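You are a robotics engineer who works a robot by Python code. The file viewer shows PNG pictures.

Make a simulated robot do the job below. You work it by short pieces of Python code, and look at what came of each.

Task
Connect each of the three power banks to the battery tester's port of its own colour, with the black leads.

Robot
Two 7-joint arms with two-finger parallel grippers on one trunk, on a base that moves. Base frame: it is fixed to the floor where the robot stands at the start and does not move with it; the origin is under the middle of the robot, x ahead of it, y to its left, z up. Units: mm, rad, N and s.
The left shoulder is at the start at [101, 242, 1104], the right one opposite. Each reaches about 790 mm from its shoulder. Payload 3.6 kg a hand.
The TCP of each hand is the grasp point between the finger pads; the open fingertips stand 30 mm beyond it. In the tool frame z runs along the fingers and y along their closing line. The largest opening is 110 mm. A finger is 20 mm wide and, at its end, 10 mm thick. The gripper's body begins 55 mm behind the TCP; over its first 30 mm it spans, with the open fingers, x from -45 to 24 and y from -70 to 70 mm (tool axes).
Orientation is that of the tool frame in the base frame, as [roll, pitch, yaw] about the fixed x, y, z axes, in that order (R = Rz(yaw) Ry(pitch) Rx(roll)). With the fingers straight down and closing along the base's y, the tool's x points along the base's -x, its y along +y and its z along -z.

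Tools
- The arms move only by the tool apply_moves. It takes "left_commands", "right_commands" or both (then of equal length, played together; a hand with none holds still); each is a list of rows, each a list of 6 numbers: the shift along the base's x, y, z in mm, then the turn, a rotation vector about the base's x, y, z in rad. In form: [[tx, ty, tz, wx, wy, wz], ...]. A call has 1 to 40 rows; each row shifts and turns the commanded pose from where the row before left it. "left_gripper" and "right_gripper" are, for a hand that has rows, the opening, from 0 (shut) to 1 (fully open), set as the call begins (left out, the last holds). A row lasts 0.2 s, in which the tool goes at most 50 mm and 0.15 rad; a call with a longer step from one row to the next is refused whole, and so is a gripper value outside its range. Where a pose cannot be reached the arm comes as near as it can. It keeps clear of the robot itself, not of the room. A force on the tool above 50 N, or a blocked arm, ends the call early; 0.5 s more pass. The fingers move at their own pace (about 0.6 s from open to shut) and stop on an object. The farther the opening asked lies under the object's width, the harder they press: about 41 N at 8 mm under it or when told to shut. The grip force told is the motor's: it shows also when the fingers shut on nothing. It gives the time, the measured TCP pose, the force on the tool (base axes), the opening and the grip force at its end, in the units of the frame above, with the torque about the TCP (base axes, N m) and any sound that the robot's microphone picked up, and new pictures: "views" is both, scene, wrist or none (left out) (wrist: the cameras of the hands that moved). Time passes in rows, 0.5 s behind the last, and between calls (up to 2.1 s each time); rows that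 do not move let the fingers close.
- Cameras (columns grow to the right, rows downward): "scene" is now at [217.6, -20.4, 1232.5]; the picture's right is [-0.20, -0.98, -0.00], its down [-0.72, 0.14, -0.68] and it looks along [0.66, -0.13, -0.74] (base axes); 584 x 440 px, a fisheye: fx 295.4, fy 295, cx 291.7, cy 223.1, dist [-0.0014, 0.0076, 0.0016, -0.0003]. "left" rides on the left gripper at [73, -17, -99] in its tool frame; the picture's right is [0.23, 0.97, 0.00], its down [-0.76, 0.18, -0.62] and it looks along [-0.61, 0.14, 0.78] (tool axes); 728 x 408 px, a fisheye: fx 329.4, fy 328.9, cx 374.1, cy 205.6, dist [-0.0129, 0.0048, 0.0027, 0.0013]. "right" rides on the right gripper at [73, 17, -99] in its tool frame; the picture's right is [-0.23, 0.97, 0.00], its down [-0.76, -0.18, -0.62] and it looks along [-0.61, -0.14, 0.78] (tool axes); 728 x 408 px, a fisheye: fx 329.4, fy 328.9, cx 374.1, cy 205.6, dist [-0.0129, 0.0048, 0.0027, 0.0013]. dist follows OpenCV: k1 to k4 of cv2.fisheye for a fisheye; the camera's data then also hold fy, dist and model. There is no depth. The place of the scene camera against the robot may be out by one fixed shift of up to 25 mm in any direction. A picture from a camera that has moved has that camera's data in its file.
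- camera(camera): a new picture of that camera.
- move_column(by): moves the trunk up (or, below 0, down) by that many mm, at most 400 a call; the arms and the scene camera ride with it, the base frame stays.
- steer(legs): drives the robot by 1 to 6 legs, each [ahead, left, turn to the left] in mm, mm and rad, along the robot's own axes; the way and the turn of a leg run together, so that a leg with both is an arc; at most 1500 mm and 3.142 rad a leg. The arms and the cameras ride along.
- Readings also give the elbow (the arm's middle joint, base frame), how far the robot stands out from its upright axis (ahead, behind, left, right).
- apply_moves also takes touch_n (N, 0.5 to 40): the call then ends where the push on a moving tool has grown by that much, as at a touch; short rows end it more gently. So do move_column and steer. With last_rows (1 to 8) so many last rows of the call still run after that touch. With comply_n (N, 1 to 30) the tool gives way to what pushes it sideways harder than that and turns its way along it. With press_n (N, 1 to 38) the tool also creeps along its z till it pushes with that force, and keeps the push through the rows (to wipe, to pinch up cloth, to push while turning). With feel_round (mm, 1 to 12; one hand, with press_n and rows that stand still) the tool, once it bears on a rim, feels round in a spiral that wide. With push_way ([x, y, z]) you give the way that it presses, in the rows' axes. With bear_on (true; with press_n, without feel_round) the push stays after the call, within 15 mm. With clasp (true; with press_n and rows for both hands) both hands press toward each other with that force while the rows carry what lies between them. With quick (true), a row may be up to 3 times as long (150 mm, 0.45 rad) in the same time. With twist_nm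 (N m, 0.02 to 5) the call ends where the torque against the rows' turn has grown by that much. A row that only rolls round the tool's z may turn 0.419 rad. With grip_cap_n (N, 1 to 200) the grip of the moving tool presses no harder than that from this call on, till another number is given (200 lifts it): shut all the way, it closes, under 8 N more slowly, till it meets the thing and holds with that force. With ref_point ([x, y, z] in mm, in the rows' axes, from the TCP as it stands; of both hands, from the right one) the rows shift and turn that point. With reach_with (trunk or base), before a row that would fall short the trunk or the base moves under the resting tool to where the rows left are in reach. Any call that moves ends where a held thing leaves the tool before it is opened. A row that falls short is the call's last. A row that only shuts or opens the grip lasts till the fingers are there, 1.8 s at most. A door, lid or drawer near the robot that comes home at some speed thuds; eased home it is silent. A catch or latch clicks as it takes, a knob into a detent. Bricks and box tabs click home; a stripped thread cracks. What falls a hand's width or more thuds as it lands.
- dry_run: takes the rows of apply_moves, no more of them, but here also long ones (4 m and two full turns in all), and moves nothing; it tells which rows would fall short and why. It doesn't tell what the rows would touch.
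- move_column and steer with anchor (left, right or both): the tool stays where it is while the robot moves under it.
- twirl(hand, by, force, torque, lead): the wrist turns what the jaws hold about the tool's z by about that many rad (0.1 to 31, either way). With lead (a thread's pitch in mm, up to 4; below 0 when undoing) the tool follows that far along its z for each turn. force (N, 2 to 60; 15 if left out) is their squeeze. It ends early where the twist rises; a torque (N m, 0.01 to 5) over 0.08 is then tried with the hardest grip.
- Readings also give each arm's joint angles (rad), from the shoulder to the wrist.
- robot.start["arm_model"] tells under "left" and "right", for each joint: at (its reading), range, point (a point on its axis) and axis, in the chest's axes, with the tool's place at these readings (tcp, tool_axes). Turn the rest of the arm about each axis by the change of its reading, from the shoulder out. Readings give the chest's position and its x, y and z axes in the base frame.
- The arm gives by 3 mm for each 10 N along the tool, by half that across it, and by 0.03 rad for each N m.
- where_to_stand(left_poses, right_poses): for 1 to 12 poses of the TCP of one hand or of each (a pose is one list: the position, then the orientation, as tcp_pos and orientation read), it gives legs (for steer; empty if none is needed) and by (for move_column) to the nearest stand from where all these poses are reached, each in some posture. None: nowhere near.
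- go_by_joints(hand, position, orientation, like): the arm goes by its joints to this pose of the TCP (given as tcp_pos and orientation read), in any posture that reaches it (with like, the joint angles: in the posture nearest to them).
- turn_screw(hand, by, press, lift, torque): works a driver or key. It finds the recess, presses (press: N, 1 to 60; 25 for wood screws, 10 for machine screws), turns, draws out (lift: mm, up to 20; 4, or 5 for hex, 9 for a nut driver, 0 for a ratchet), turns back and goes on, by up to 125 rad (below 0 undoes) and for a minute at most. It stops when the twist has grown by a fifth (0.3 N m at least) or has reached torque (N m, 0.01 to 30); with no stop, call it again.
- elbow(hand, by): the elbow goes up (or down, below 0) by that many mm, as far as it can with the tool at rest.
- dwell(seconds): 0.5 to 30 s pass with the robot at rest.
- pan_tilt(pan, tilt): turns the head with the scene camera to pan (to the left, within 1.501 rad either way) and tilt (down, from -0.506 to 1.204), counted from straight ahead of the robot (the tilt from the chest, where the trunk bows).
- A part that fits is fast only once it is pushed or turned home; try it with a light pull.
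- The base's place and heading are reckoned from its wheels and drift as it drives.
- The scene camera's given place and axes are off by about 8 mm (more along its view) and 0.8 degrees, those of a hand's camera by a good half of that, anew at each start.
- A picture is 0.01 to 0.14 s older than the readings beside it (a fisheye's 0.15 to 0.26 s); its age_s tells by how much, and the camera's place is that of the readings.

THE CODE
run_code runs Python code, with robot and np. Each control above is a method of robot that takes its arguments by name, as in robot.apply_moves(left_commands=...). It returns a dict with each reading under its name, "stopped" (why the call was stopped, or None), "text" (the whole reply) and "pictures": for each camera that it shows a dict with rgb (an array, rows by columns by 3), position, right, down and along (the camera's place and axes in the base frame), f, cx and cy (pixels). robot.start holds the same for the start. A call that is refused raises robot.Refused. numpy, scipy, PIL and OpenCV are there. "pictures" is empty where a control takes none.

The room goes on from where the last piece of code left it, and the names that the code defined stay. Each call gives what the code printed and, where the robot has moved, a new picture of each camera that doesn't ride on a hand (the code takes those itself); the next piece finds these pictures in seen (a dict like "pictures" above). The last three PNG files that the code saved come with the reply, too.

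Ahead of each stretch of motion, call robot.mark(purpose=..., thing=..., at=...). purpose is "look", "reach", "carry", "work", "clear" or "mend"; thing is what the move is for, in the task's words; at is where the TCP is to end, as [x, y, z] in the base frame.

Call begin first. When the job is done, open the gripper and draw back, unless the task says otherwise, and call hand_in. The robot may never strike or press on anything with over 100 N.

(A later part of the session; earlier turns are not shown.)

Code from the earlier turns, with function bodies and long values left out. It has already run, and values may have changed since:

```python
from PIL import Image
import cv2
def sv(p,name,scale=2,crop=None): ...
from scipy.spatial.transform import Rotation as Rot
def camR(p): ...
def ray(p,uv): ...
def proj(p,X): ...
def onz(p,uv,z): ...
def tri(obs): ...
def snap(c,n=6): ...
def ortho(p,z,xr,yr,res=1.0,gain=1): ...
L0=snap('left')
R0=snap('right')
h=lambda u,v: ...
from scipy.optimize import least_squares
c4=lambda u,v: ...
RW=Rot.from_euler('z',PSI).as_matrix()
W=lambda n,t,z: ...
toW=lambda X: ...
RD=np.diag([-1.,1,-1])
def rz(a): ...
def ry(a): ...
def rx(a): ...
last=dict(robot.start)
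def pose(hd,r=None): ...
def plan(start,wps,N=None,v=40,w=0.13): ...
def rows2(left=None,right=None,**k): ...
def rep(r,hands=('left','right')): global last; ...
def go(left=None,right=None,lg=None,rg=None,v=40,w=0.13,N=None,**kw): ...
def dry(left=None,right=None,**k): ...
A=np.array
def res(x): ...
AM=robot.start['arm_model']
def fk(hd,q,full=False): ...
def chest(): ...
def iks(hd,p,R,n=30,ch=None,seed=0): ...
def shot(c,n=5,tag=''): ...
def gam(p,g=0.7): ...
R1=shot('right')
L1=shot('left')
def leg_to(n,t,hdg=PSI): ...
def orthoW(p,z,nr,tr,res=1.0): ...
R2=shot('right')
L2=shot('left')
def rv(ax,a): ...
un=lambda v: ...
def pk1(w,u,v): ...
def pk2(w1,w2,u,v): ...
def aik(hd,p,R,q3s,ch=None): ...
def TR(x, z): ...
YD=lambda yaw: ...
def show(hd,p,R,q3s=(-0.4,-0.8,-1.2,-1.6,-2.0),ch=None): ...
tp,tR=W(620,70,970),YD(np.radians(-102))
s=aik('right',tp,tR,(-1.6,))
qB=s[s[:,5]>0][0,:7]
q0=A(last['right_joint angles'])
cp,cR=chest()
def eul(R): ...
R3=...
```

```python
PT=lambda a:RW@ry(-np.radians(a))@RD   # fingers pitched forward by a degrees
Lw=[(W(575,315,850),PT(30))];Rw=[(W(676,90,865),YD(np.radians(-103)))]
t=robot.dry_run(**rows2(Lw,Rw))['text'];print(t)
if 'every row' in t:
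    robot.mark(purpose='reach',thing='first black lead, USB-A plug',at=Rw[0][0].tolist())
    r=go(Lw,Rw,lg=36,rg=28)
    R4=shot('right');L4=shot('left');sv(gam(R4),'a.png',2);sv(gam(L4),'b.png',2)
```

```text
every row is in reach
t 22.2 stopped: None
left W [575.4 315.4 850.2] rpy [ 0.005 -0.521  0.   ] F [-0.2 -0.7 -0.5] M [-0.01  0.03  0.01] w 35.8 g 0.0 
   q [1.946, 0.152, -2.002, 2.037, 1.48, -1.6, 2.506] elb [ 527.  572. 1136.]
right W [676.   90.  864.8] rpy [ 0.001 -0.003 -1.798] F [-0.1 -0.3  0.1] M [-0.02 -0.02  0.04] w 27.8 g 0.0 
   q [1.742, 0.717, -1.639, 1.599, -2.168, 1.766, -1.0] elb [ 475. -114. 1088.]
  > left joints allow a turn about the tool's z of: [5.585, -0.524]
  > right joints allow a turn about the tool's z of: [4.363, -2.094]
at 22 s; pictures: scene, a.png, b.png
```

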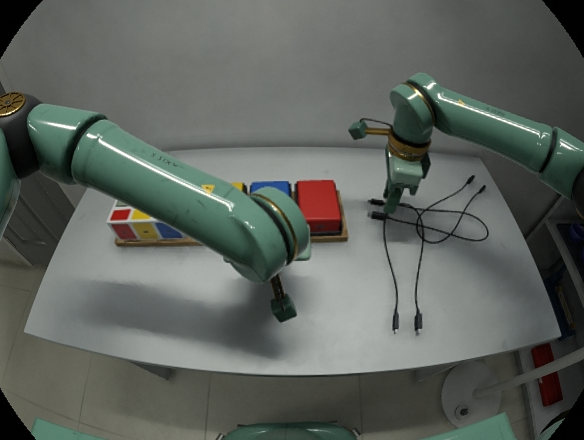

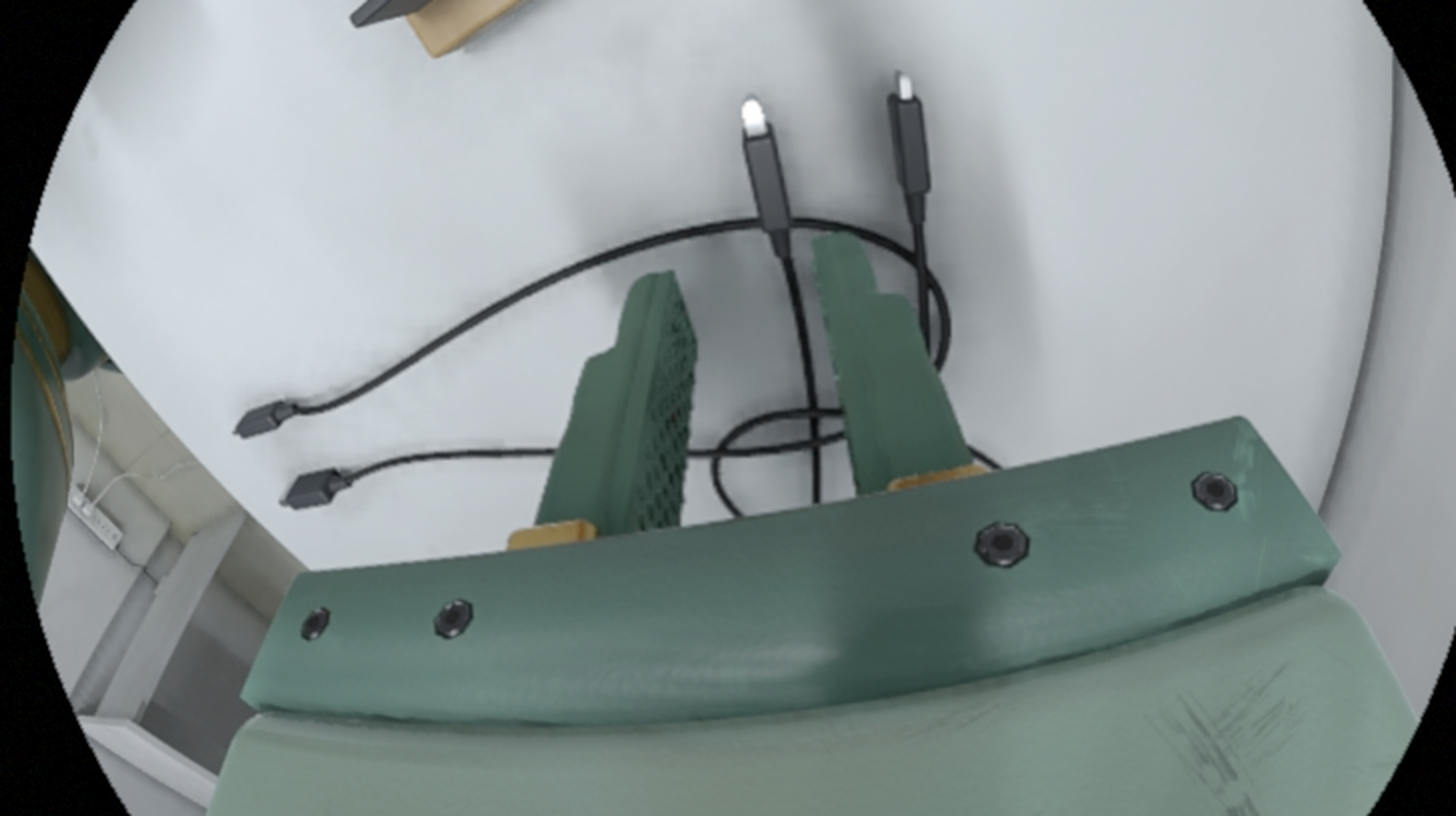

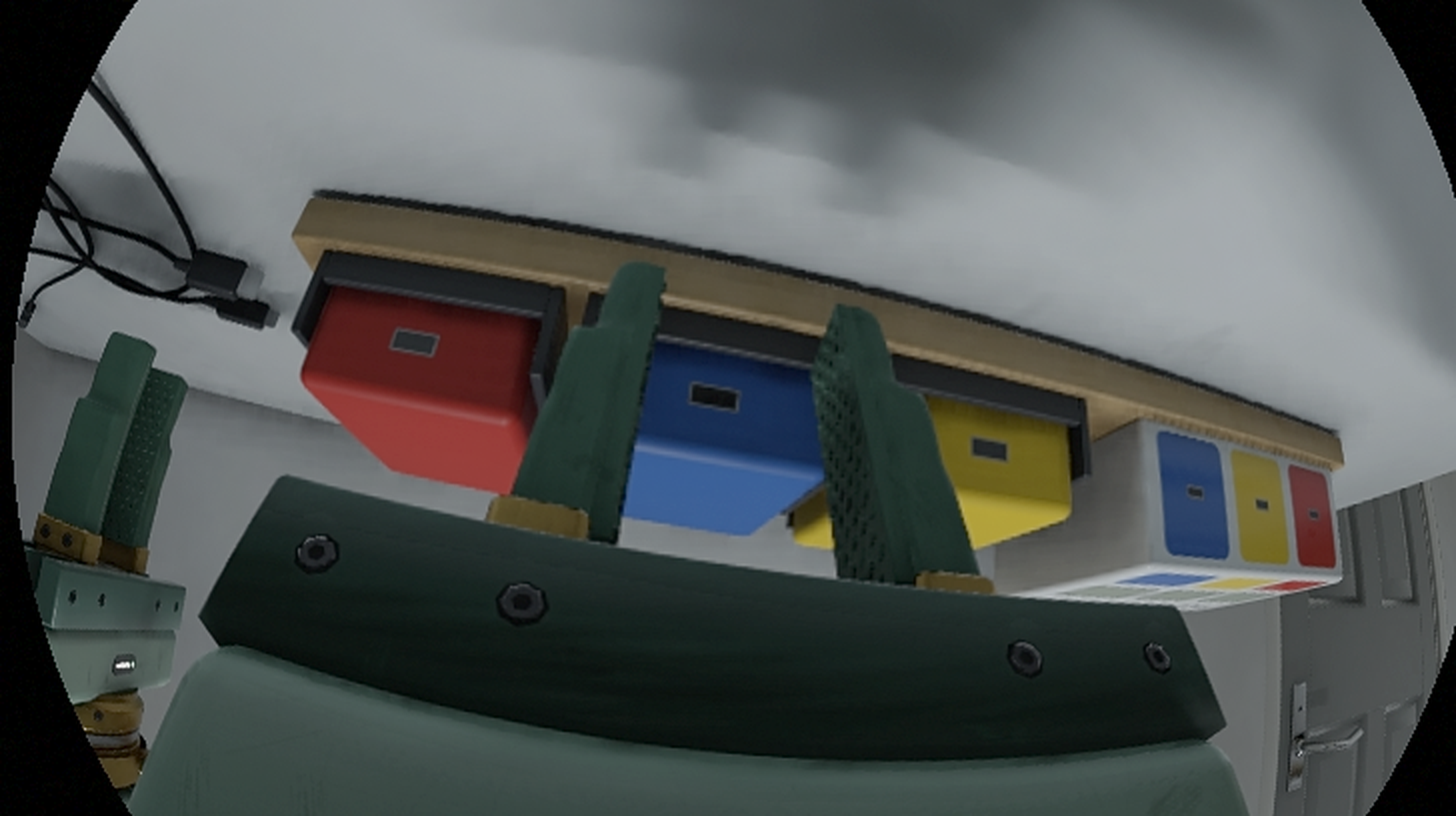

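```python
def view(p,X,half,px=600,up=(0,0,1),aspect=1.0):
    X=A(X,float);d=X-p['position'];D=np.linalg.norm(d);d=d/D;r_=un(np.cross(d,up));dn=np.cross(d,r_)
    a=np.linspace(-half,half,px);b=np.linspace(-half*aspect,half*aspect,int(px*aspect));U,V=np.meshgrid(a,b)
    uv=proj(p,X+U[...,None]*r_+V[...,None]*dn).astype(np.float32)
    return cv2.remap(p['rgb'],uv[...,0],uv[...,1],cv2.INTER_CUBIC)
L4b=snap('left',16);L4['rgb']=L4b['rgb'];R4['rgb']=snap('right',16)['rgb']
ims=[gam(view(L4,L4['position']+ray(L4,h(*uv))*d,14,450),0.5) for uv,d in [((990,449),215),((714,397),195),((414,342),215)]]
ims2=[gam(view(L4,L4['position']+ray(L4,h(*uv))*d,14,450),0.5) for uv,d in [((1313,515),360),((1262,505),320),((1195,492),280)]]
Image.fromarray(np.vstack([np.hstack(ims),np.hstack(ims2)])).save('a.png')
Image.fromarray(gam(view(L4,W(670,60,790),85,1400,aspect=0.55),0.55)).save('b.png')
sv(gam(R4,0.7),'c.png',5,(330,20,520,270))
```

```text
at 22 s; pictures: a.png, b.png, c.png
```

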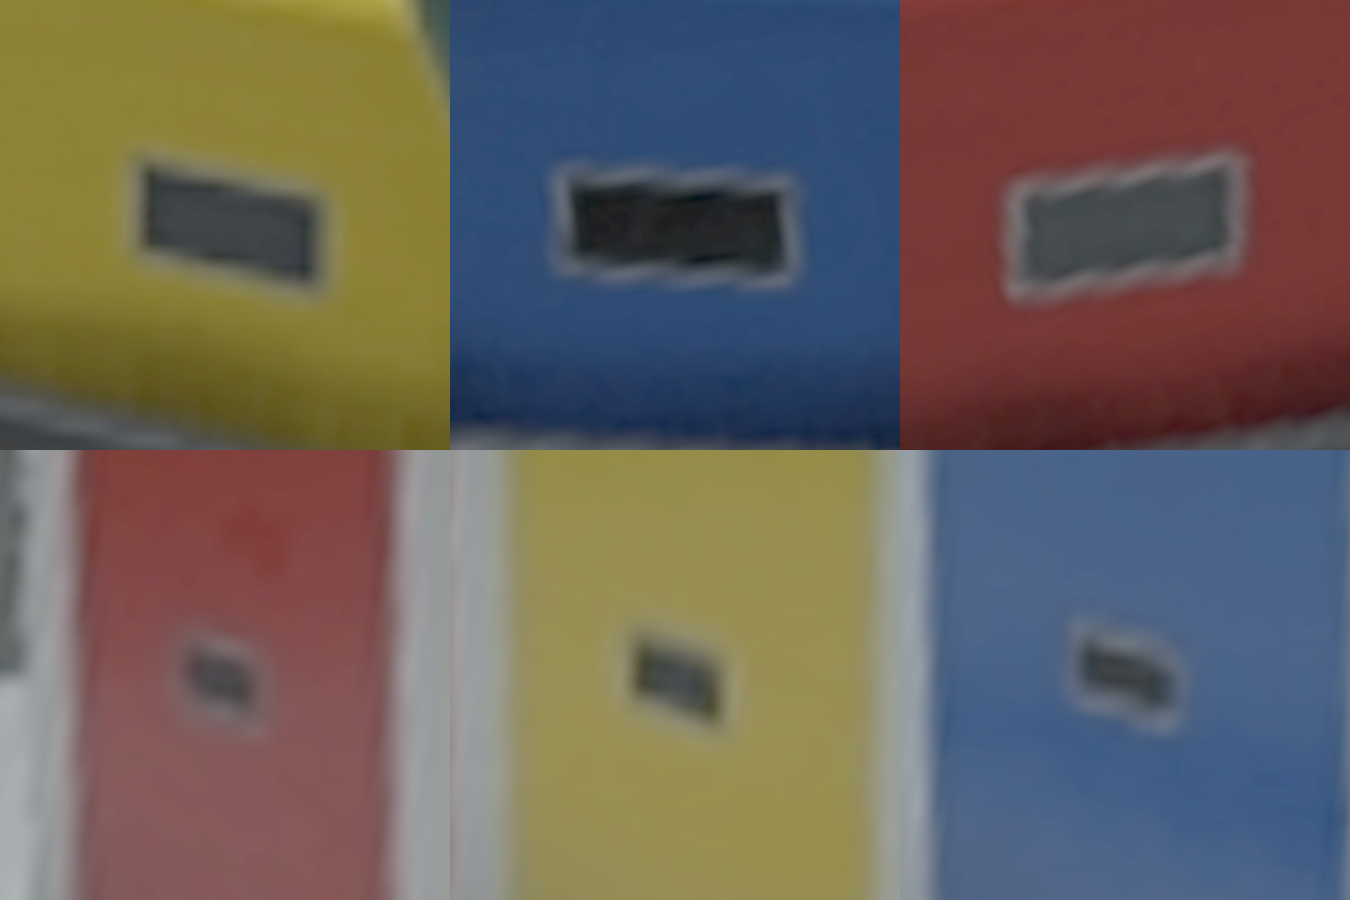

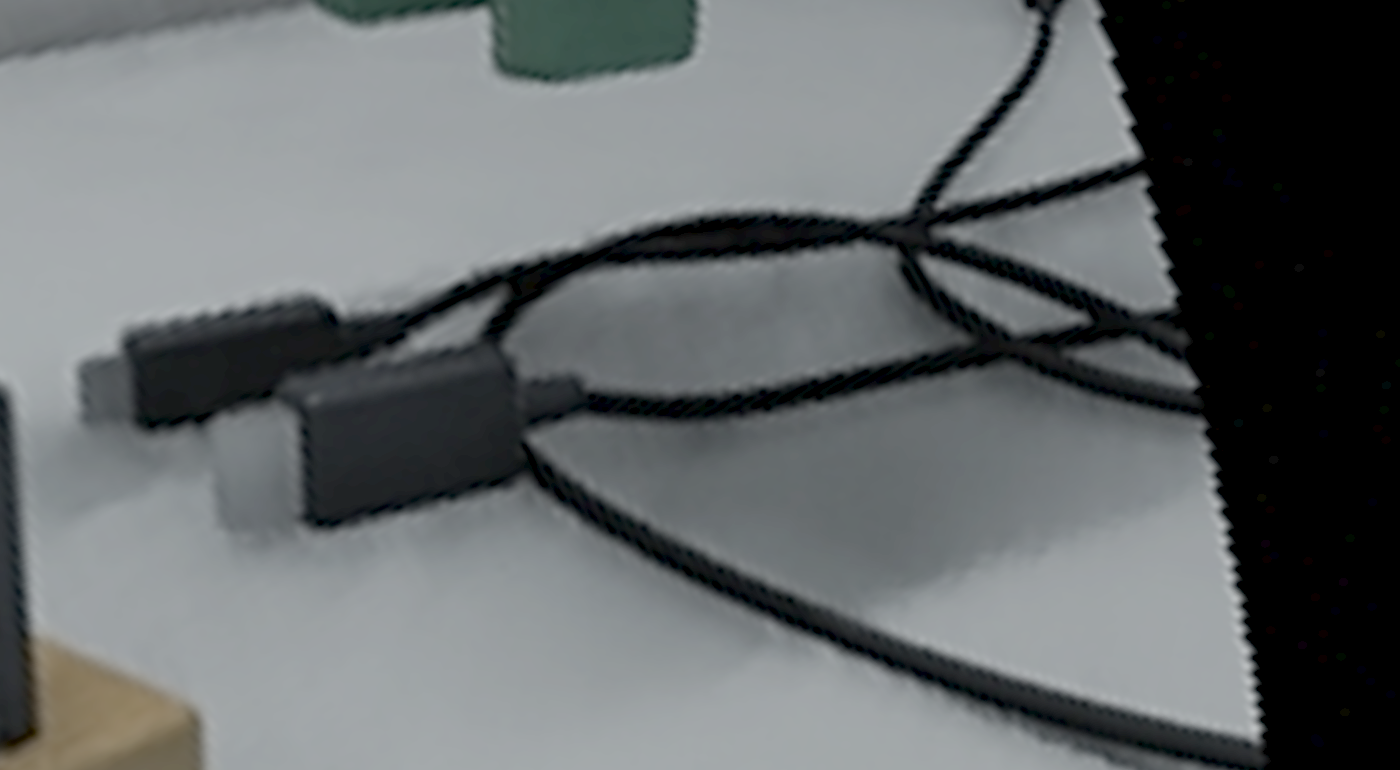

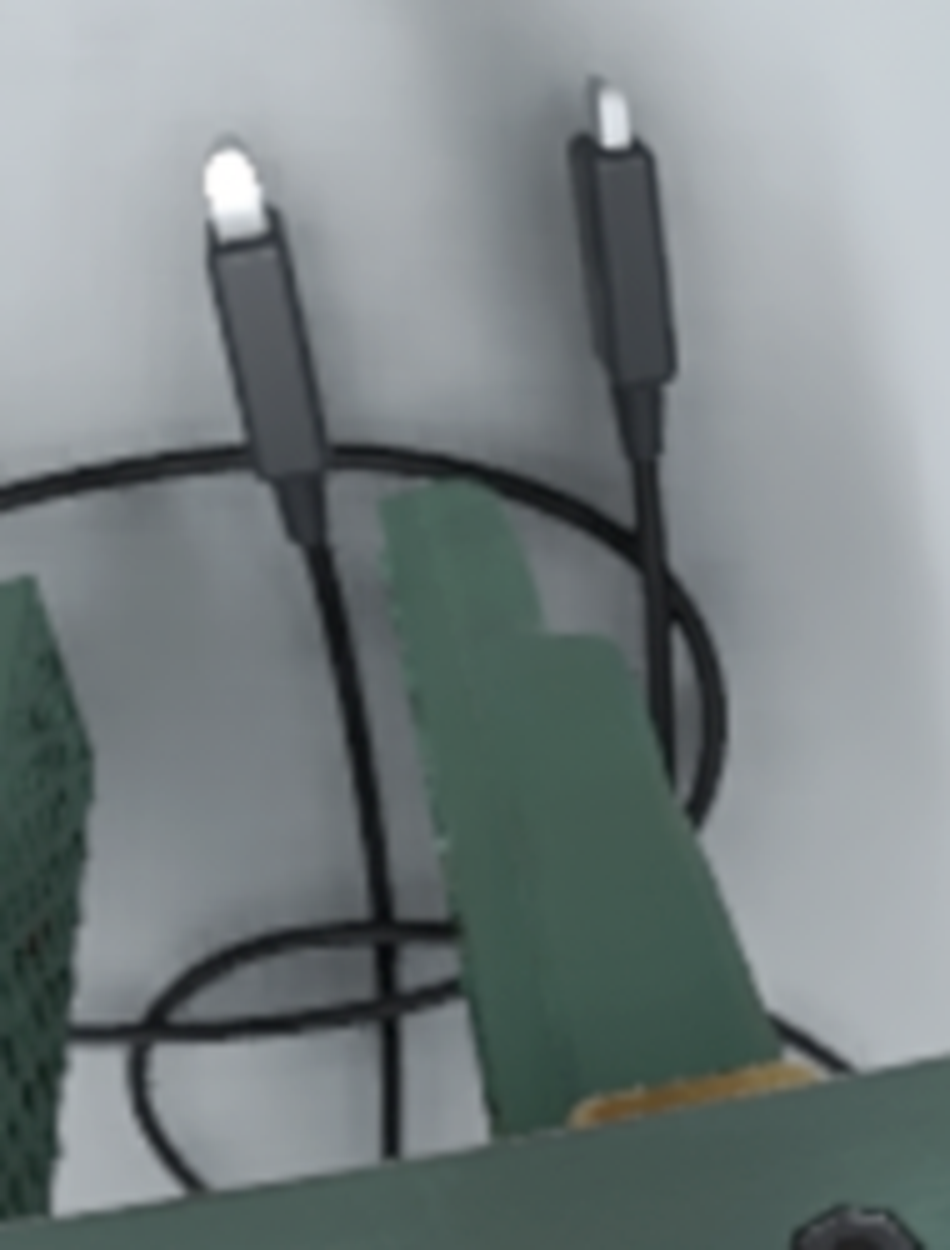

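```python
from PIL import ImageDraw
NOM={'left':(A([73,-17,-99.]),None),'right':(A([73,17,-99.]),None)}
L0.update(cam='left',pose=pose('left',robot.start),w=110.1);R0.update(cam='right',pose=pose('right',robot.start),w=109.9)
for c,ps in (('left',[L0,L1,L2,L4]),('right',[R0,R1,R2,R3,R4])):
    ts=[p['pose'][1].T@(p['position']-p['pose'][0]) for p in ps];Rs=Rot.from_matrix([p['pose'][1].T@camR(p) for p in ps])
    print(c,A(ts).round(2),(Rs*Rs.mean().inv()).magnitude())
    NOM[c]=(np.mean(ts,0),Rs.mean().as_matrix())
CAL={'left':np.zeros(6),'right':np.zeros(6)}
def cal(p,x=None,d=None,pose_=None):
    c=p['cam'];x=CAL[c] if x is None else x;tp_,R=pose_ or p['pose']
    if d is not None: tp_=tp_+d[:3];R=Rot.from_rotvec(d[3:]).as_matrix()@R
    Rc=R@NOM[c][1]@Rot.from_rotvec(x[3:6]).as_matrix()
    q=dict(p);q.update(position=tp_+R@(NOM[c][0]+x[:3]),right=Rc[:,0],down=Rc[:,1],along=Rc[:,2]);return q
def tcam(p,x=None): return cal(p,x,pose_=(np.zeros(3),np.eye(3)))
def boxl(lo,hi):
    c=A([[x,y,z] for x in (lo[0],hi[0]) for y in (lo[1],hi[1]) for z in (lo[2],hi[2])],float)
    return [np.linspace(c[i],c[j],8) for i in range(8) for j in range(i) if bin(i^j).count('1')==1]
def fingers(w): return boxl((-10,w/2,-30),(10,w/2+10,30))+boxl((-10,-w/2-10,-30),(10,-w/2,30))
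def over(p,lines,crop,sc,g=0.6,col=(255,0,0),grid=True,pts=()):
    crop=[int(round(x)) for x in crop]
    im=Image.fromarray(gam(p,g)).crop(crop);im=im.resize((im.width*sc,im.height*sc),Image.BICUBIC);d=ImageDraw.Draw(im)
    T=lambda uv:(A(uv)-crop[:2]+0.5)*sc-0.5
    for l in lines: d.line([tuple(x) for x in T(proj(p,l))],fill=col)
    for X in pts:
        u,v=T(proj(p,X));d.ellipse([u-2,v-2,u+2,v+2],fill=(0,255,255))
    if grid:
        for u in range(-(-crop[0]//10)*10,crop[2],10):
            x=T([u,0])[0];d.line([(x,0),(x,6)],fill=(255,255,0));d.text((x+2,6),str(u),fill=(255,0,255))
        for v in range(-(-crop[1]//10)*10,crop[3],10):
            y=T([0,v])[1];d.line([(0,y),(6,y)],fill=(255,255,0));d.text((8,y-4),str(v),fill=(255,0,255))
    return im
over(tcam(L1),fingers(L1['w']),(220,115,520,305),5,0.45).save('a.png')
over(tcam(R3),fingers(R3['w']),(230,100,530,290),5,0.8).save('b.png')
```

```text
left [[  72.28  -15.37 -101.61]
 [  74.07  -18.58 -100.03]
 [  71.98  -16.23  -98.5 ]
 [  72.08  -14.79 -100.  ]] [0.002 0.002 0.002 0.003]
right [[ 72.31  18.61 -97.87]
 [ 72.41  17.8  -99.59]
 [ 73.12  16.17 -98.24]
 [ 73.55  16.42 -97.38]
 [ 74.23  17.41 -99.31]] [0.    0.002 0.002 0.001 0.001]
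at 22 s; pictures: a.png, b.png
```

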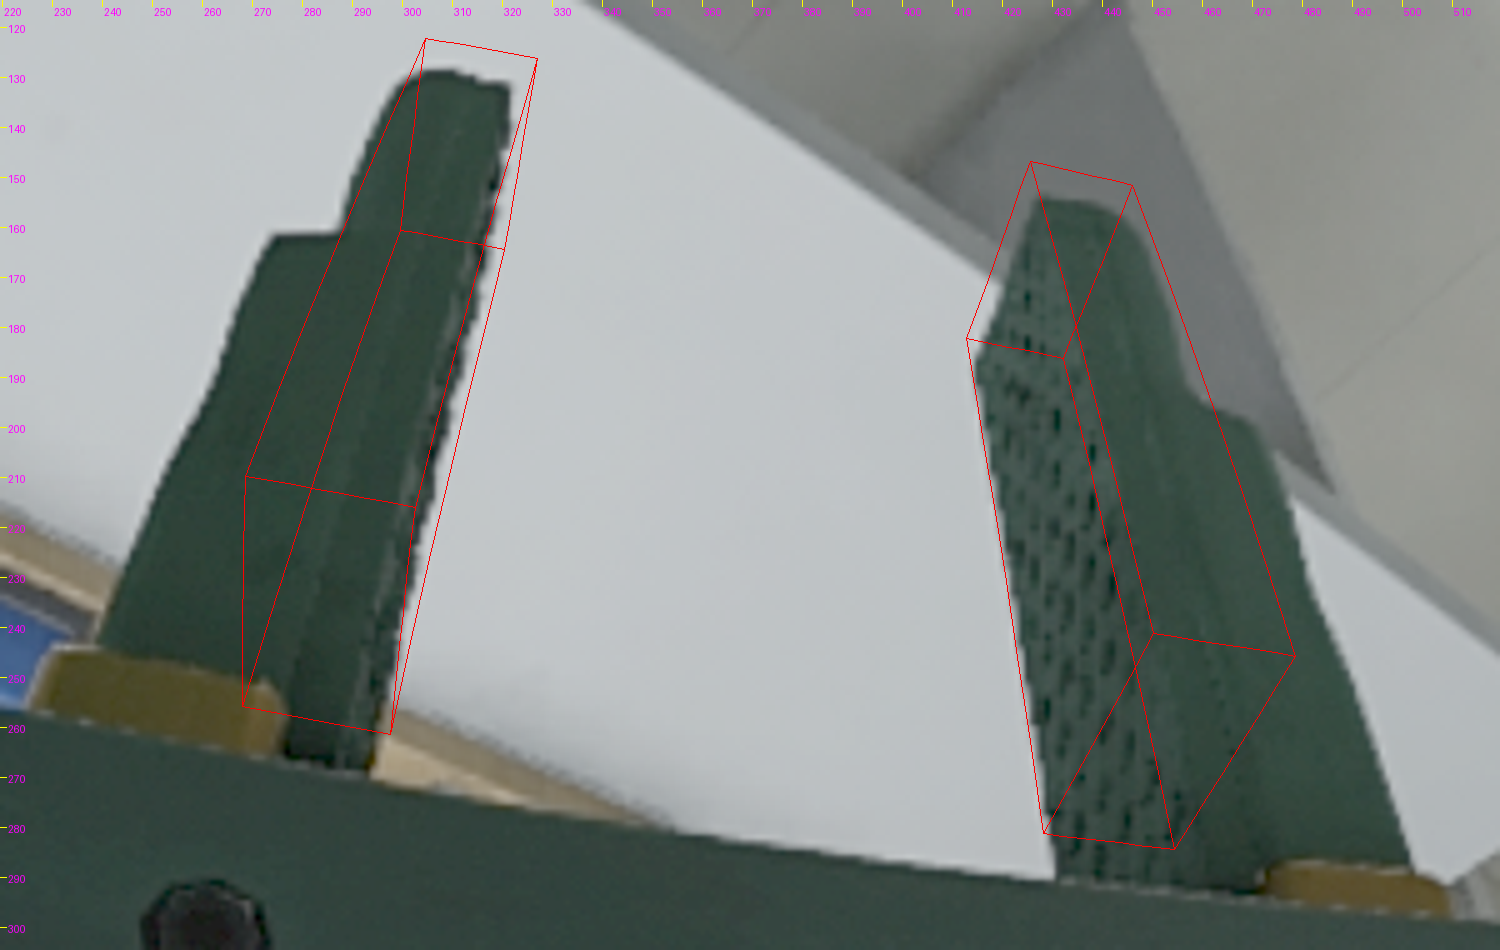

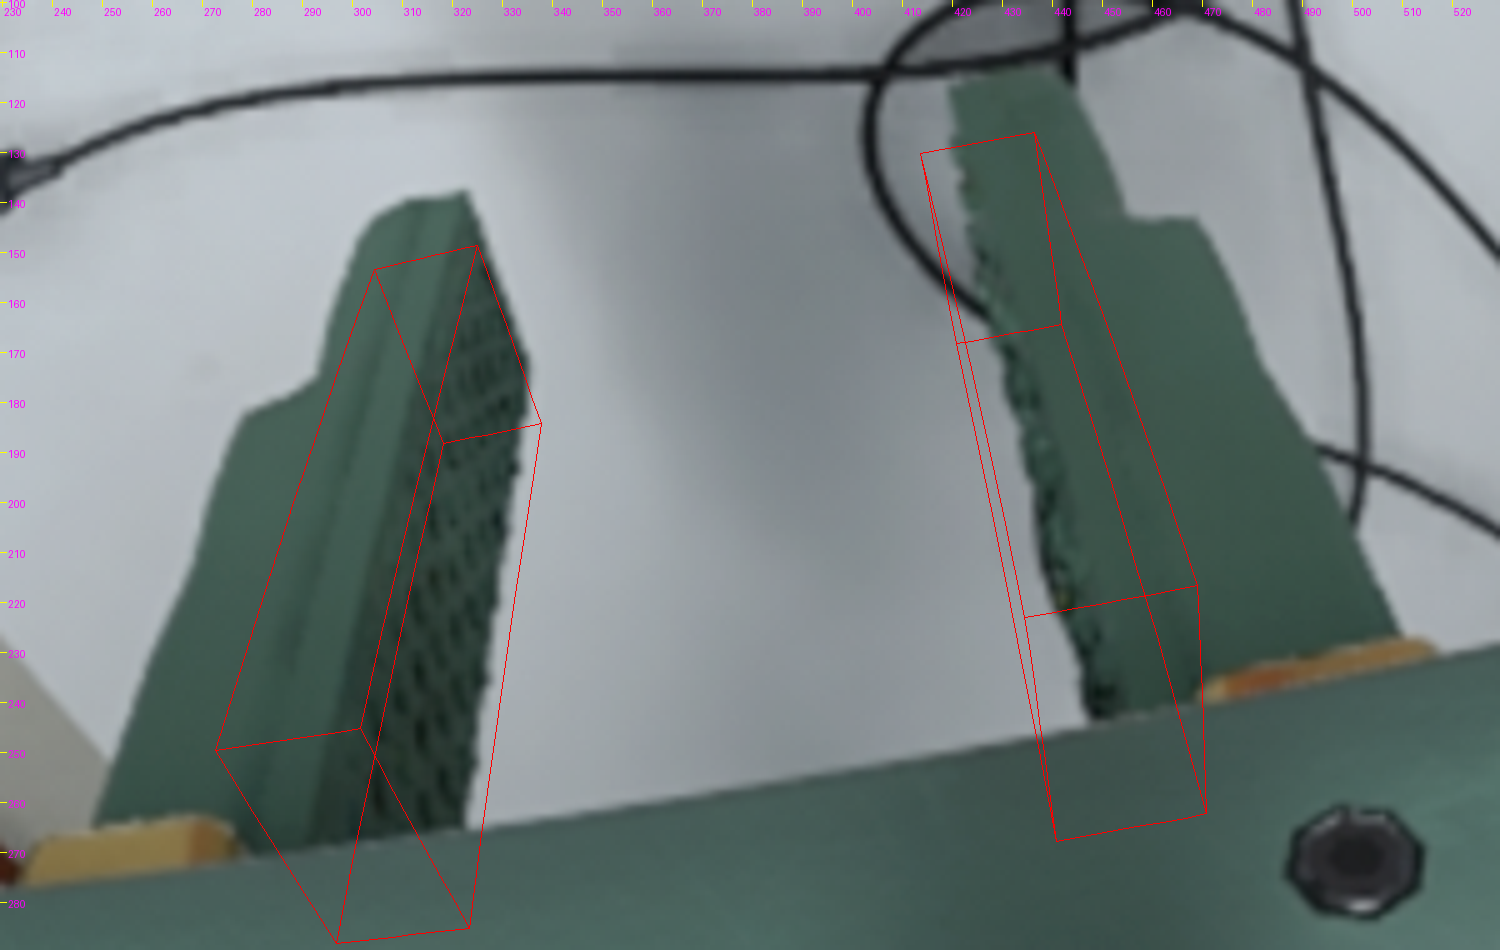

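```python
def tile(ims,cols):
    w=max(i.width for i in ims);hh=max(i.height for i in ims);rows=-(-len(ims)//cols)
    o=Image.new('RGB',(w*cols,hh*rows))
    for k,i in enumerate(ims):o.paste(i,((k%cols)*w,(k//cols)*hh))
    return o
def patch(p,uv,r=12,sc=12,g=0.55,lab=''):
    a=(np.arange(2*r*sc)-r*sc)/sc;U,V=np.meshgrid(uv[0]+a,uv[1]+a)
    im=Image.fromarray(cv2.remap(gam(p,g),U.astype(np.float32),V.astype(np.float32),cv2.INTER_CUBIC));d=ImageDraw.Draw(im);c=r*sc
    d.line([(c-5,c),(c+5,c)],fill=(255,0,0));d.line([(c,c-5),(c,c+5)],fill=(255,0,0));d.text((2,2),lab+' %.1f %.1f'%tuple(uv),fill=(255,0,255));d.rectangle([0,0,2*c-1,2*c-1],outline=(0,0,0));return im
FC=[(L1,1,-1,(321.5,131.3)),(L1,1,1,(427.3,153.8)),(L1,-1,1,(414.3,187)),(R3,1,-1,(323,137.3)),(R3,-1,-1,(335.5,172)),(R2,1,1,(418.8,116.5)),
(L0,1,-1,h(499,238)),(L0,-1,-1,h(498,312)),(L0,1,1,h(982,341)),(L0,-1,1,h(952,402)),(R0,1,-1,h(502,313)),(R0,-1,-1,h(538,377)),(R0,1,1,h(999,208)),(R0,-1,1,h(1002,284)),
(R4,1,-1,h(673,270)),(R4,-1,-1,h(698,342)),(R4,1,1,h(812,239))]
SC=[(L1,0,h(317,553)),(L1,1,h(522,603)),(L1,2,h(1025,658)),(L1,3,h(1157,657)),(R3,0,h(315,622)),(R3,1,h(453,618)),(R3,2,h(1002,544)),(R3,3,h(1215,491))]
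tile([patch(p,uv,lab=str(i)) for i,(p,_,_,uv) in enumerate(FC)],5).save('a.png')
WP={'pr':[(L4,h(414,342)),(L2,h(219,226)),(L0,h(616,414)),(L1,h(316,423)),(R2,h(1204,61)),(R1,h(1245,271))],
'pb':[(L4,h(714,397)),(L2,h(328,240)),(L0,h(712,464)),(L1,h(420,474)),(R2,h(1300,65))],
'py':[(L4,h(990,449)),(L2,h(462,262)),(L0,h(799,507))],
'tb':[(L4,h(1195,492)),(L0,h(884,547))],
'ty':[(L4,h(1262,505)),(L2,h(725,310)),(L0,h(920,564))],
'tr':[(L4,h(1313,515)),(L2,h(813,328)),(L0,h(951,579))],
'FL':[(L0,h(1194,503)),(L1,h(1089,533)),(L2,h(1248,107))],
'BR':[(L0,h(127,336)),(R1,h(497,445))],
'tray':[(L4,h(292,237)),(L2,h(187,193)),(R2,h(1099,42)),(R1,h(1177,227)),(R4,h(435,57)),(L1,h(277,360)),(L0,h(565,357))],
'A1':[(L4,h(217,272)),(L2,h(143,250)),(R2,h(988,140)),(R4,h(767,178)),(R1,h(1061,274)),(L1,h(207,362))],
'C1':[(L4,h(243,313)),(L2,h(148,291)),(R2,h(980,200)),(R4,h(909,144)),(R1,h(1029,317)),(L1,h(201,389))],
'A3':[(R3,h(440,279)),(R4,h(311,488)),(L1,h(220,97)),(L0,h(556,98)),(R0,h(1384,174))],
'C3':[(R3,h(406,211)),(R4,h(260,420)),(L1,h(262,125)),(L0,h(605,135)),(R0,h(1400,193))]}
tile([patch(p,uv,r=16,sc=6,lab=k+str(i)) for k,v in WP.items() for i,(p,uv) in enumerate(v)],8).save('b.png')
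```

```text
at 22 s; pictures: a.png, b.png
```

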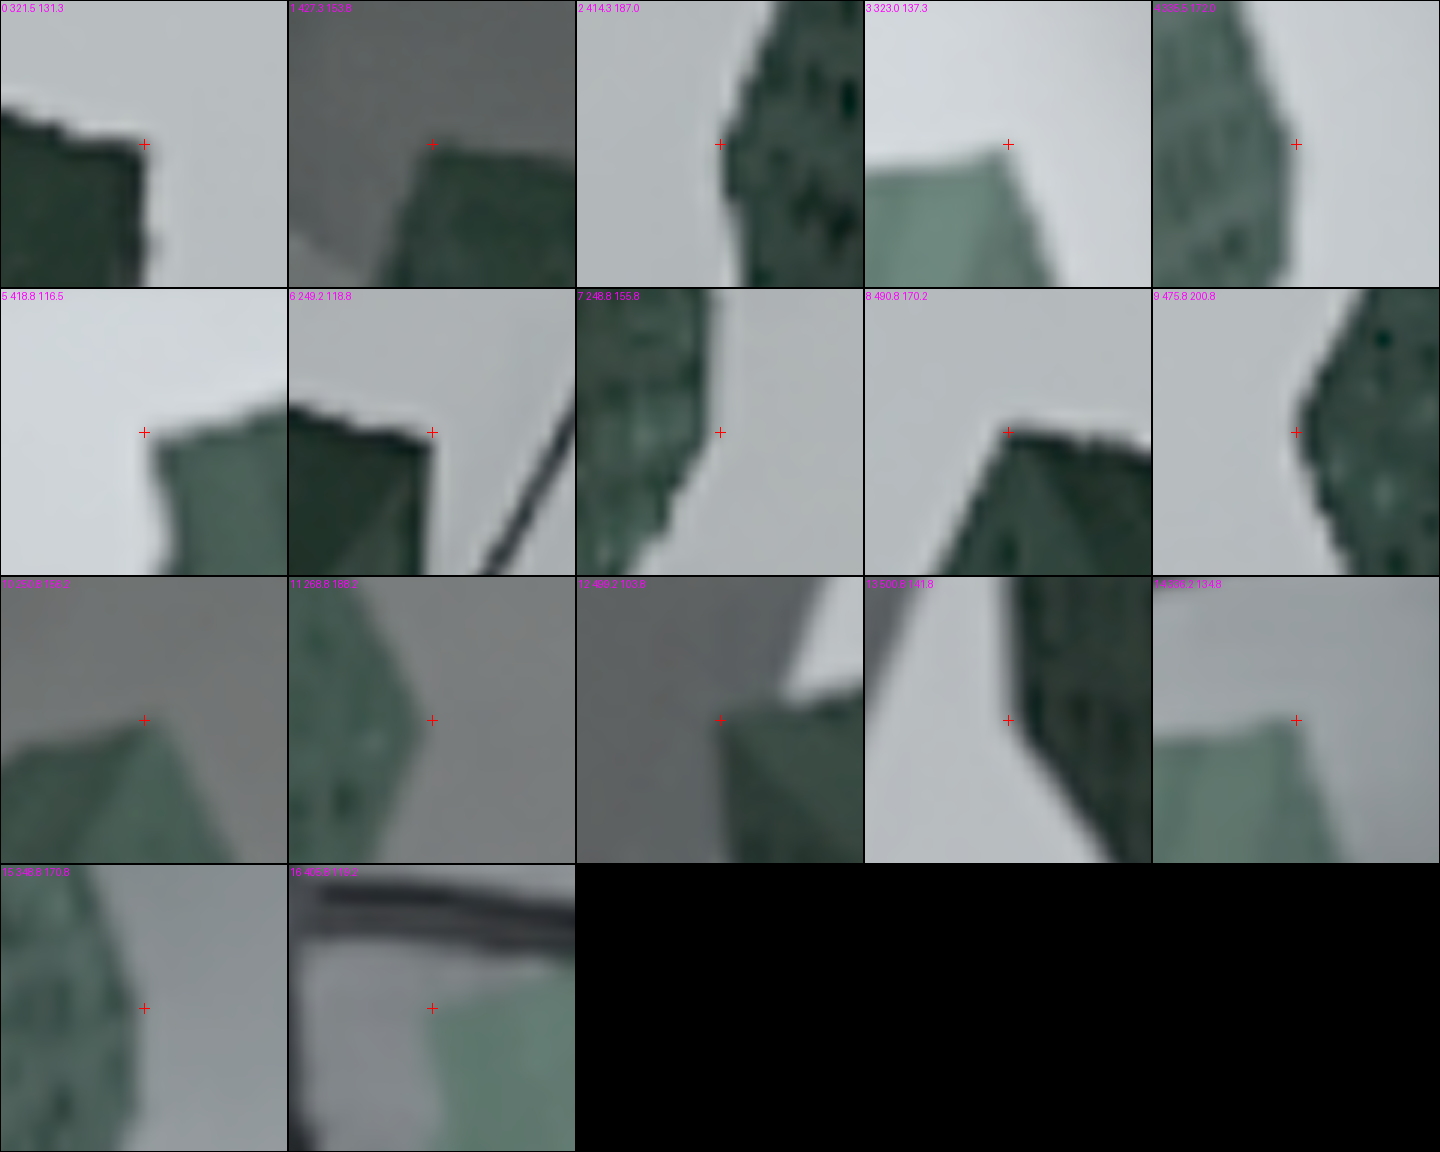

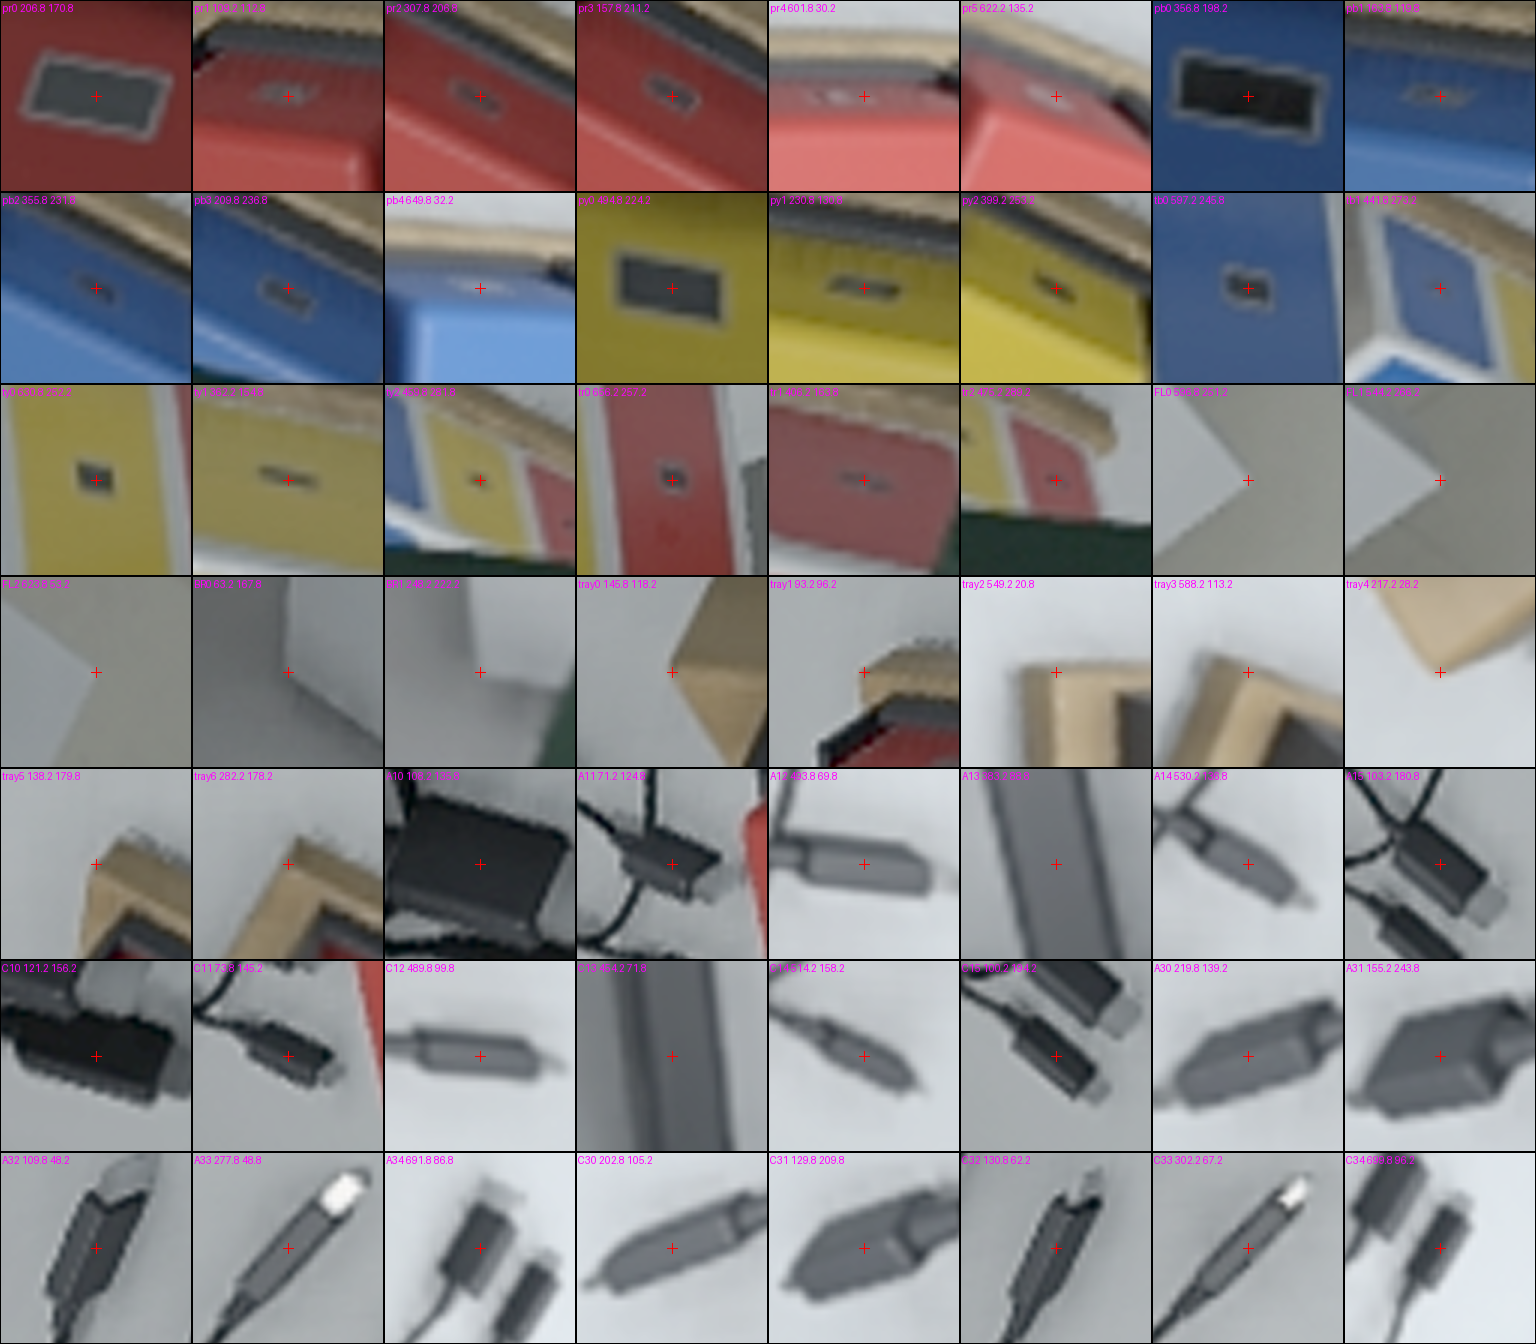

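```python
NOM={'left':(A([73,-17,-99.]),NOM['left'][1]),'right':(A([73,17,-99.]),NOM['right'][1])}
for p in (L0,L1,R0,R1):p['epoch']=0
def cal(p,x=None,d=None,pose_=None):
    c=p['cam'];x=CAL[c] if x is None else x;tp_,R=pose_ or p['pose']
    if d is None and pose_ is None: d=p.get('d')
    if d is not None: tp_=tp_+d[:3];R=Rot.from_rotvec(d[3:]).as_matrix()@R
    Rc=R@NOM[c][1]@Rot.from_rotvec(x[3:6]).as_matrix()
    q=dict(p);q.update(position=tp_+R@(NOM[c][0]+x[:3]),right=Rc[:,0],down=Rc[:,1],along=Rc[:,2],Rc=Rc)
    if len(x)>6:q.update(f=329.4*(1+x[6]),fy=328.9*(1+x[6]),cx=374.1+x[7],cy=205.6+x[8])
    return q
def camR(p):
    if 'Rc' in p:return p['Rc']
    U,S,Vt=np.linalg.svd(np.stack([p['right'],p['down'],p['along']],1)); return U@Vt
def BA(verbose=True,sf=0.004,sc_=1.5):
    global CAL,PTS,FG
    pics=[];[pics.append(p) for v in WP.values() for p,_ in v if not any(p is q for q in pics)]
    idx=lambda p:[i for i,q in enumerate(pics) if q is p][0]
    names=list(WP);X0=[tri([(cal(p),uv) for p,uv in WP[k]])[0] for k in names]
    obs=[[(j,uv) for j,k in enumerate(names) for q,uv in WP[k] if q is p] for p in pics]
    x0=np.r_[np.zeros(18),[10,0,30,0],[24,-62,27,60],np.zeros(3),np.zeros(6*len(pics)),np.ravel(X0)]
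    o=29+6*len(pics)
    def dd(x,i):
        p=pics[i];d=x[29+6*i:35+6*i].copy()
        if p.get('epoch')==0:
            d[:3]+=A([x[26],x[27],0])+np.cross([0,0,x[28]],p['pose'][0]);d[5]+=x[28]
        return d
    def rs(x,sp=False):
        C={'left':x[:9],'right':x[9:18]};fx,dy,zt,xo=x[18:22];sx,sz,a,b=x[22:26];X=x[o:].reshape(-1,3)
        T={'left':tcam(L1,C['left']),'right':tcam(R1,C['right'])}
        r1=[(proj(T[p['cam']],[s*fx+xo,t*(p['w']/2+dy),zt])-uv)/A([0.6,0.6 if s>0 else 1.5]) for p,s,t,uv in FC]
        r2=[(proj(T[p['cam']],[sx,[-b,-a,a,b][i],sz])-uv)/0.7 for p,i,uv in SC]
        r3=[((proj(cal(p,C[p['cam']],dd(x,i)),X[[j for j,_ in obs[i]]])-A([uv for _,uv in obs[i]]))/0.4).ravel() for i,p in enumerate(pics)]
        pr=np.r_[x[:18]/np.tile([3,3,3,.006,.006,.006,sf,sc_,sc_],2),(x[18:22]-[10,0,30,0])/[0.7,0.7,0.7,0.2],x[26:29]/[8,8,.01],x[29:o]/np.tile([.4,.4,.4,.001,.001,.001],len(pics))]
        if sp:return np.ravel(r1),np.ravel(r2),np.concatenate(r3),pr
        return np.r_[np.ravel(r1),np.ravel(r2),np.concatenate(r3),pr]
    f=least_squares(rs,x0,x_scale='jac',loss='soft_l1',f_scale=2);x=f.x
    sd=np.sqrt(np.diag(np.linalg.inv(f.jac.T@f.jac)))
    CAL={'left':x[:9],'right':x[9:18]};PTS=dict(zip(names,x[o:].reshape(-1,3)));FG=x[18:22]
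    for i,p in enumerate(pics):p['d']=dd(x,i)
    print('rms',[round(float(np.sqrt(np.mean(r**2))),2) for r in rs(x,True)])
    print('L',x[:9],'\nR',x[9:18],'\nsd',sd[:9],'\nfinger',x[18:22],'screw',x[22:26],'odo',x[26:29])
    if verbose:
        for j,k in enumerate(names):print(k,toW(PTS[k]).round(1),sd[o+3*j:o+3*j+3].round(1))
BA()
```

```text
rms [0.84, 0.29, 1.2, 0.7]
L [ 0.654 -0.079  2.814 -0.001  0.005 -0.002 -0.001 -1.132 -0.864] 
R [-6.325 -2.819  1.988  0.002  0.004  0.005  0.003 -0.236 -0.524] 
sd [0.476 0.218 0.721 0.003 0.004 0.001 0.002 1.25  0.941] 
finger [ 9.571  1.101 29.997  0.074] screw [ 23.107 -64.423  25.374  46.232] odo [ 4.535  8.98  -0.004]
pr [634.6 227.1 825.1] [0.4 0.5 0.8]
pb [636.  316.5 824.3] [0.6 0.4 0.8]
py [636.4 406.8 824.7] [0.7 0.5 0.8]
tb [634.7 507.2 827.3] [1.9 1.2 1.1]
ty [634.3 556.3 828. ] [0.8 0.7 1. ]
tr [634.4 605.7 828.1] [0.8 0.7 1.1]
FL [417.6 847.1 780.9] [1.5 2.3 2.4]
BR [ 903.9 -293.4  780. ] [3.6 4.5 4.7]
tray [627.8 172.8 798.5] [0.4 0.4 0.8]
A1 [684.9  98.  788.8] [0.4 0.4 0.9]
C1 [724.4  90.4 787.3] [0.4 0.4 0.9]
A3 [452.5  74.9 789.6] [0.6 0.6 0.9]
C3 [458.5 114.2 787.7] [0.6 0.6 0.9]
at 22 s; pictures: none, as the robot has not moved
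```

```python
from scipy.interpolate import CubicSpline
from scipy.ndimage import map_coordinates, gaussian_filter1d
from scipy.spatial import cKDTree
def pl(p,uvs,z=785):return [onz(cal(p),h(*uv),z) for uv in uvs]
C0={1:pl(R2,[(950,135),(900,130),(850,124),(780,114),(710,102),(660,95),(620,94),(570,108),(540,148),(555,183),(595,205),(640,211),(700,207),(760,198),(800,191),(850,188),(900,193),(942,197)]),
2:pl(R2,[(562,320),(598,278),(640,211),(675,148),(710,102),(750,67),(795,52),(830,67),(848,103),(836,150),(800,191),(745,240),(680,285)])+pl(R3,[(1135,382),(1153,401)]),
3:pl(R3,[(452,194),(500,175),(580,135),(660,95),(740,64),(820,45),(900,48),(962,75),(985,125),(968,175),(930,202),(880,220),(815,229),(720,231),(640,231),(560,239),(510,251),(487,263)])}
def resamp(P_,ds):
    P_=A(P_);s=np.r_[0,np.cumsum(np.linalg.norm(np.diff(P_,axis=0),axis=1))];n=int(s[-1]/ds)+1
    return CubicSpline(s,P_)(np.linspace(0,s[-1],n)),s[-1]
CP={k:resamp(v,16)[0] for k,v in C0.items()};print([resamp(v,16)[1] for v in C0.values()])
Bm={k:CubicSpline(np.arange(len(v)),np.eye(len(v)))(np.linspace(0,len(v)-1,len(v)*8)) for k,v in CP.items()}
def handmask(p):
    q=tcam(p);m=np.zeros(p['rgb'].shape[:2],np.uint8);w=p['w']/2
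    for lo,hi in [((-11,w,-60),(11,w+12,31)),((-11,-w-12,-60),(11,-w,31)),((-11,w,-60),(12,w+22,7)),((-11,-w-22,-60),(12,-w,7))]:
        cv2.fillConvexPoly(m,cv2.convexHull(proj(q,np.vstack(boxl(lo,hi))).astype(np.int32)),1)
    cv2.fillConvexPoly(m,cv2.convexHull(proj(q,np.vstack(boxl((-20,-58,-95),(24,58,-54)))).astype(np.int32)),1)
    return cv2.dilate(m,np.ones((7,7),np.uint8))
views=[cal(p) for p in (L0,L1,L2,L4,R0,R1,R2,R3,R4)];masks=[handmask(p) for p in views]
for it in range(5):
    D={k:Bm[k]@CP[k] for k in CP};eq={k:[] for k in CP}
    allP=np.vstack([D[k] for k in D]);ids=np.concatenate([k*1000+np.arange(len(D[k])) for k in D])
    for p,m in zip(views,masks):
        g=p['rgb'].astype(float).mean(2);tree=cKDTree(proj(p,allP))
        for k in D:
            uv=proj(p,D[k]);tg=np.gradient(uv,axis=0);nr=tg[:,::-1]*[1,-1];nr/=np.linalg.norm(nr,axis=1)[:,None]
            J=np.stack([(proj(p,D[k]+e*.1)-uv)/.1 for e in np.eye(3)],-1)
            for i in range(len(uv)):
                u,v=uv[i];wp=4*330/np.linalg.norm(D[k][i]-p['position'])
                if not(8<v<400) or np.hypot(u-370,v-205)>350 or m[int(v),int(u)]:continue
                if any(abs(ids[j]-k*1000-i)>20 for j in tree.query_ball_point(uv[i],wp*1.2+3)):continue
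                s=np.arange(-(wp/2+3),wp/2+3.01,.25);pr=map_coordinates(g,[v+s*nr[i,1],u+s*nr[i,0]],order=1)
                bg=min(pr[0],pr[-1]);mn=pr.min()
                if mn>0.7*bg:continue
                ww=np.clip(((bg*.7+mn*.3)-pr)/(0.4*(bg-mn)),0,1);eq[k].append((i,nr[i]@J[i],(ww*s).sum()/ww.sum()))
    for k in CP:
        n=len(CP[k]);M=A([np.kron(Bm[k][i],j) for i,j,_ in eq[k]]);b=A([e[2] for e in eq[k]]);ww=1/np.sqrt(1+(b/(1.5 if it<2 else .5))**2)
        D3=np.kron(np.diff(np.eye(n),3,axis=0),np.diag([.03,.03,.25]))
        dx=np.linalg.lstsq(np.vstack([M*ww[:,None],D3,.2*np.eye(3*n)]),np.r_[b*ww,-D3@CP[k].ravel(),np.zeros(3*n)],rcond=None)[0];CP[k]=CP[k]+dx.reshape(-1,3)
    print(it,[ (len(eq[k]),round(np.median(np.abs([e[2] for e in eq[k]])),2)) for k in CP])
D={k:toW(Bm[k]@CP[k]) for k in CP}
for a,b in ((1,2),(1,3),(2,3)):
    dm=np.linalg.norm(D[a][:,None,:2]-D[b][None,:,:2],axis=2);m=dm.min(1)
    for i in range(len(m)):
        if m[i]<2.5 and m[i]==m[max(0,i-4):i+5].min():
            j=dm[i].argmin();print(a,b,i,j,D[a][i,:2].round(),'z',D[a][i,2].round(1),D[b][j,2].round(1),'over:',a if D[a][i,2]>D[b][j,2] else b)
for k in D:print(k,D[k][::8,2].round(0))
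```

```text
[np.float64(528.416223267891), np.float64(522.9051562010129), np.float64(533.0882017536503)]
0 [(707, np.float64(0.61)), (760, np.float64(0.74)), (1159, np.float64(0.97))]
1 [(716, np.float64(0.27)), (772, np.float64(0.24)), (1182, np.float64(0.2))]
2 [(721, np.float64(0.29)), (777, np.float64(0.17)), (1193, np.float64(0.19))]
3 [(725, np.float64(0.28)), (773, np.float64(0.15)), (1194, np.float64(0.18))]
4 [(723, np.float64(0.27)), (774, np.float64(0.14)), (1196, np.float64(0.18))]
1 2 33 150 [663.  14.] z 782.2 784.3 over: 2
1 2 74 90 [634. -61.] z 782.1 785.5 over: 2
1 2 174 49 [ 690. -120.] z 783.7 783.7 over: 2
1 2 226 176 [703. -19.] z 781.9 778.6 over: 1
1 3 37 172 [661.   6.] z 782.4 789.8 over: 3
1 3 243 148 [706.  14.] z 782.5 790.1 over: 3
1 3 262 127 [716.  49.] z 786.9 784.8 over: 1
2 3 131 189 [628.  12.] z 781.5 784.7 over: 3
2 3 158 162 [679.   6.] z 783.8 791.5 over: 3
1 [788. 784. 782. 782. 782. 783. 783. 782. 782. 782. 782. 781. 780. 780. 780. 781. 782. 782. 781. 781. 782. 783. 784. 785. 785. 785. 785. 784. 782. 781. 782.
 784. 786. 787.]
2 [790. 791. 791. 789. 787. 786. 784. 783. 783. 784. 785. 786. 785. 783. 782. 781. 781. 782. 784. 784. 783. 781. 779. 778. 779. 780. 780. 780. 780. 780. 780.
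 780. 780.]
3 [788. 791. 792. 790. 788. 785. 783. 782. 782. 781. 781. 781. 781. 781. 782. 783. 785. 787. 789. 791. 792. 791. 789. 786. 784. 782. 782. 781. 781. 781. 782.
 782. 782. 783.]
at 22 s; pictures: none, as the robot has not moved
```

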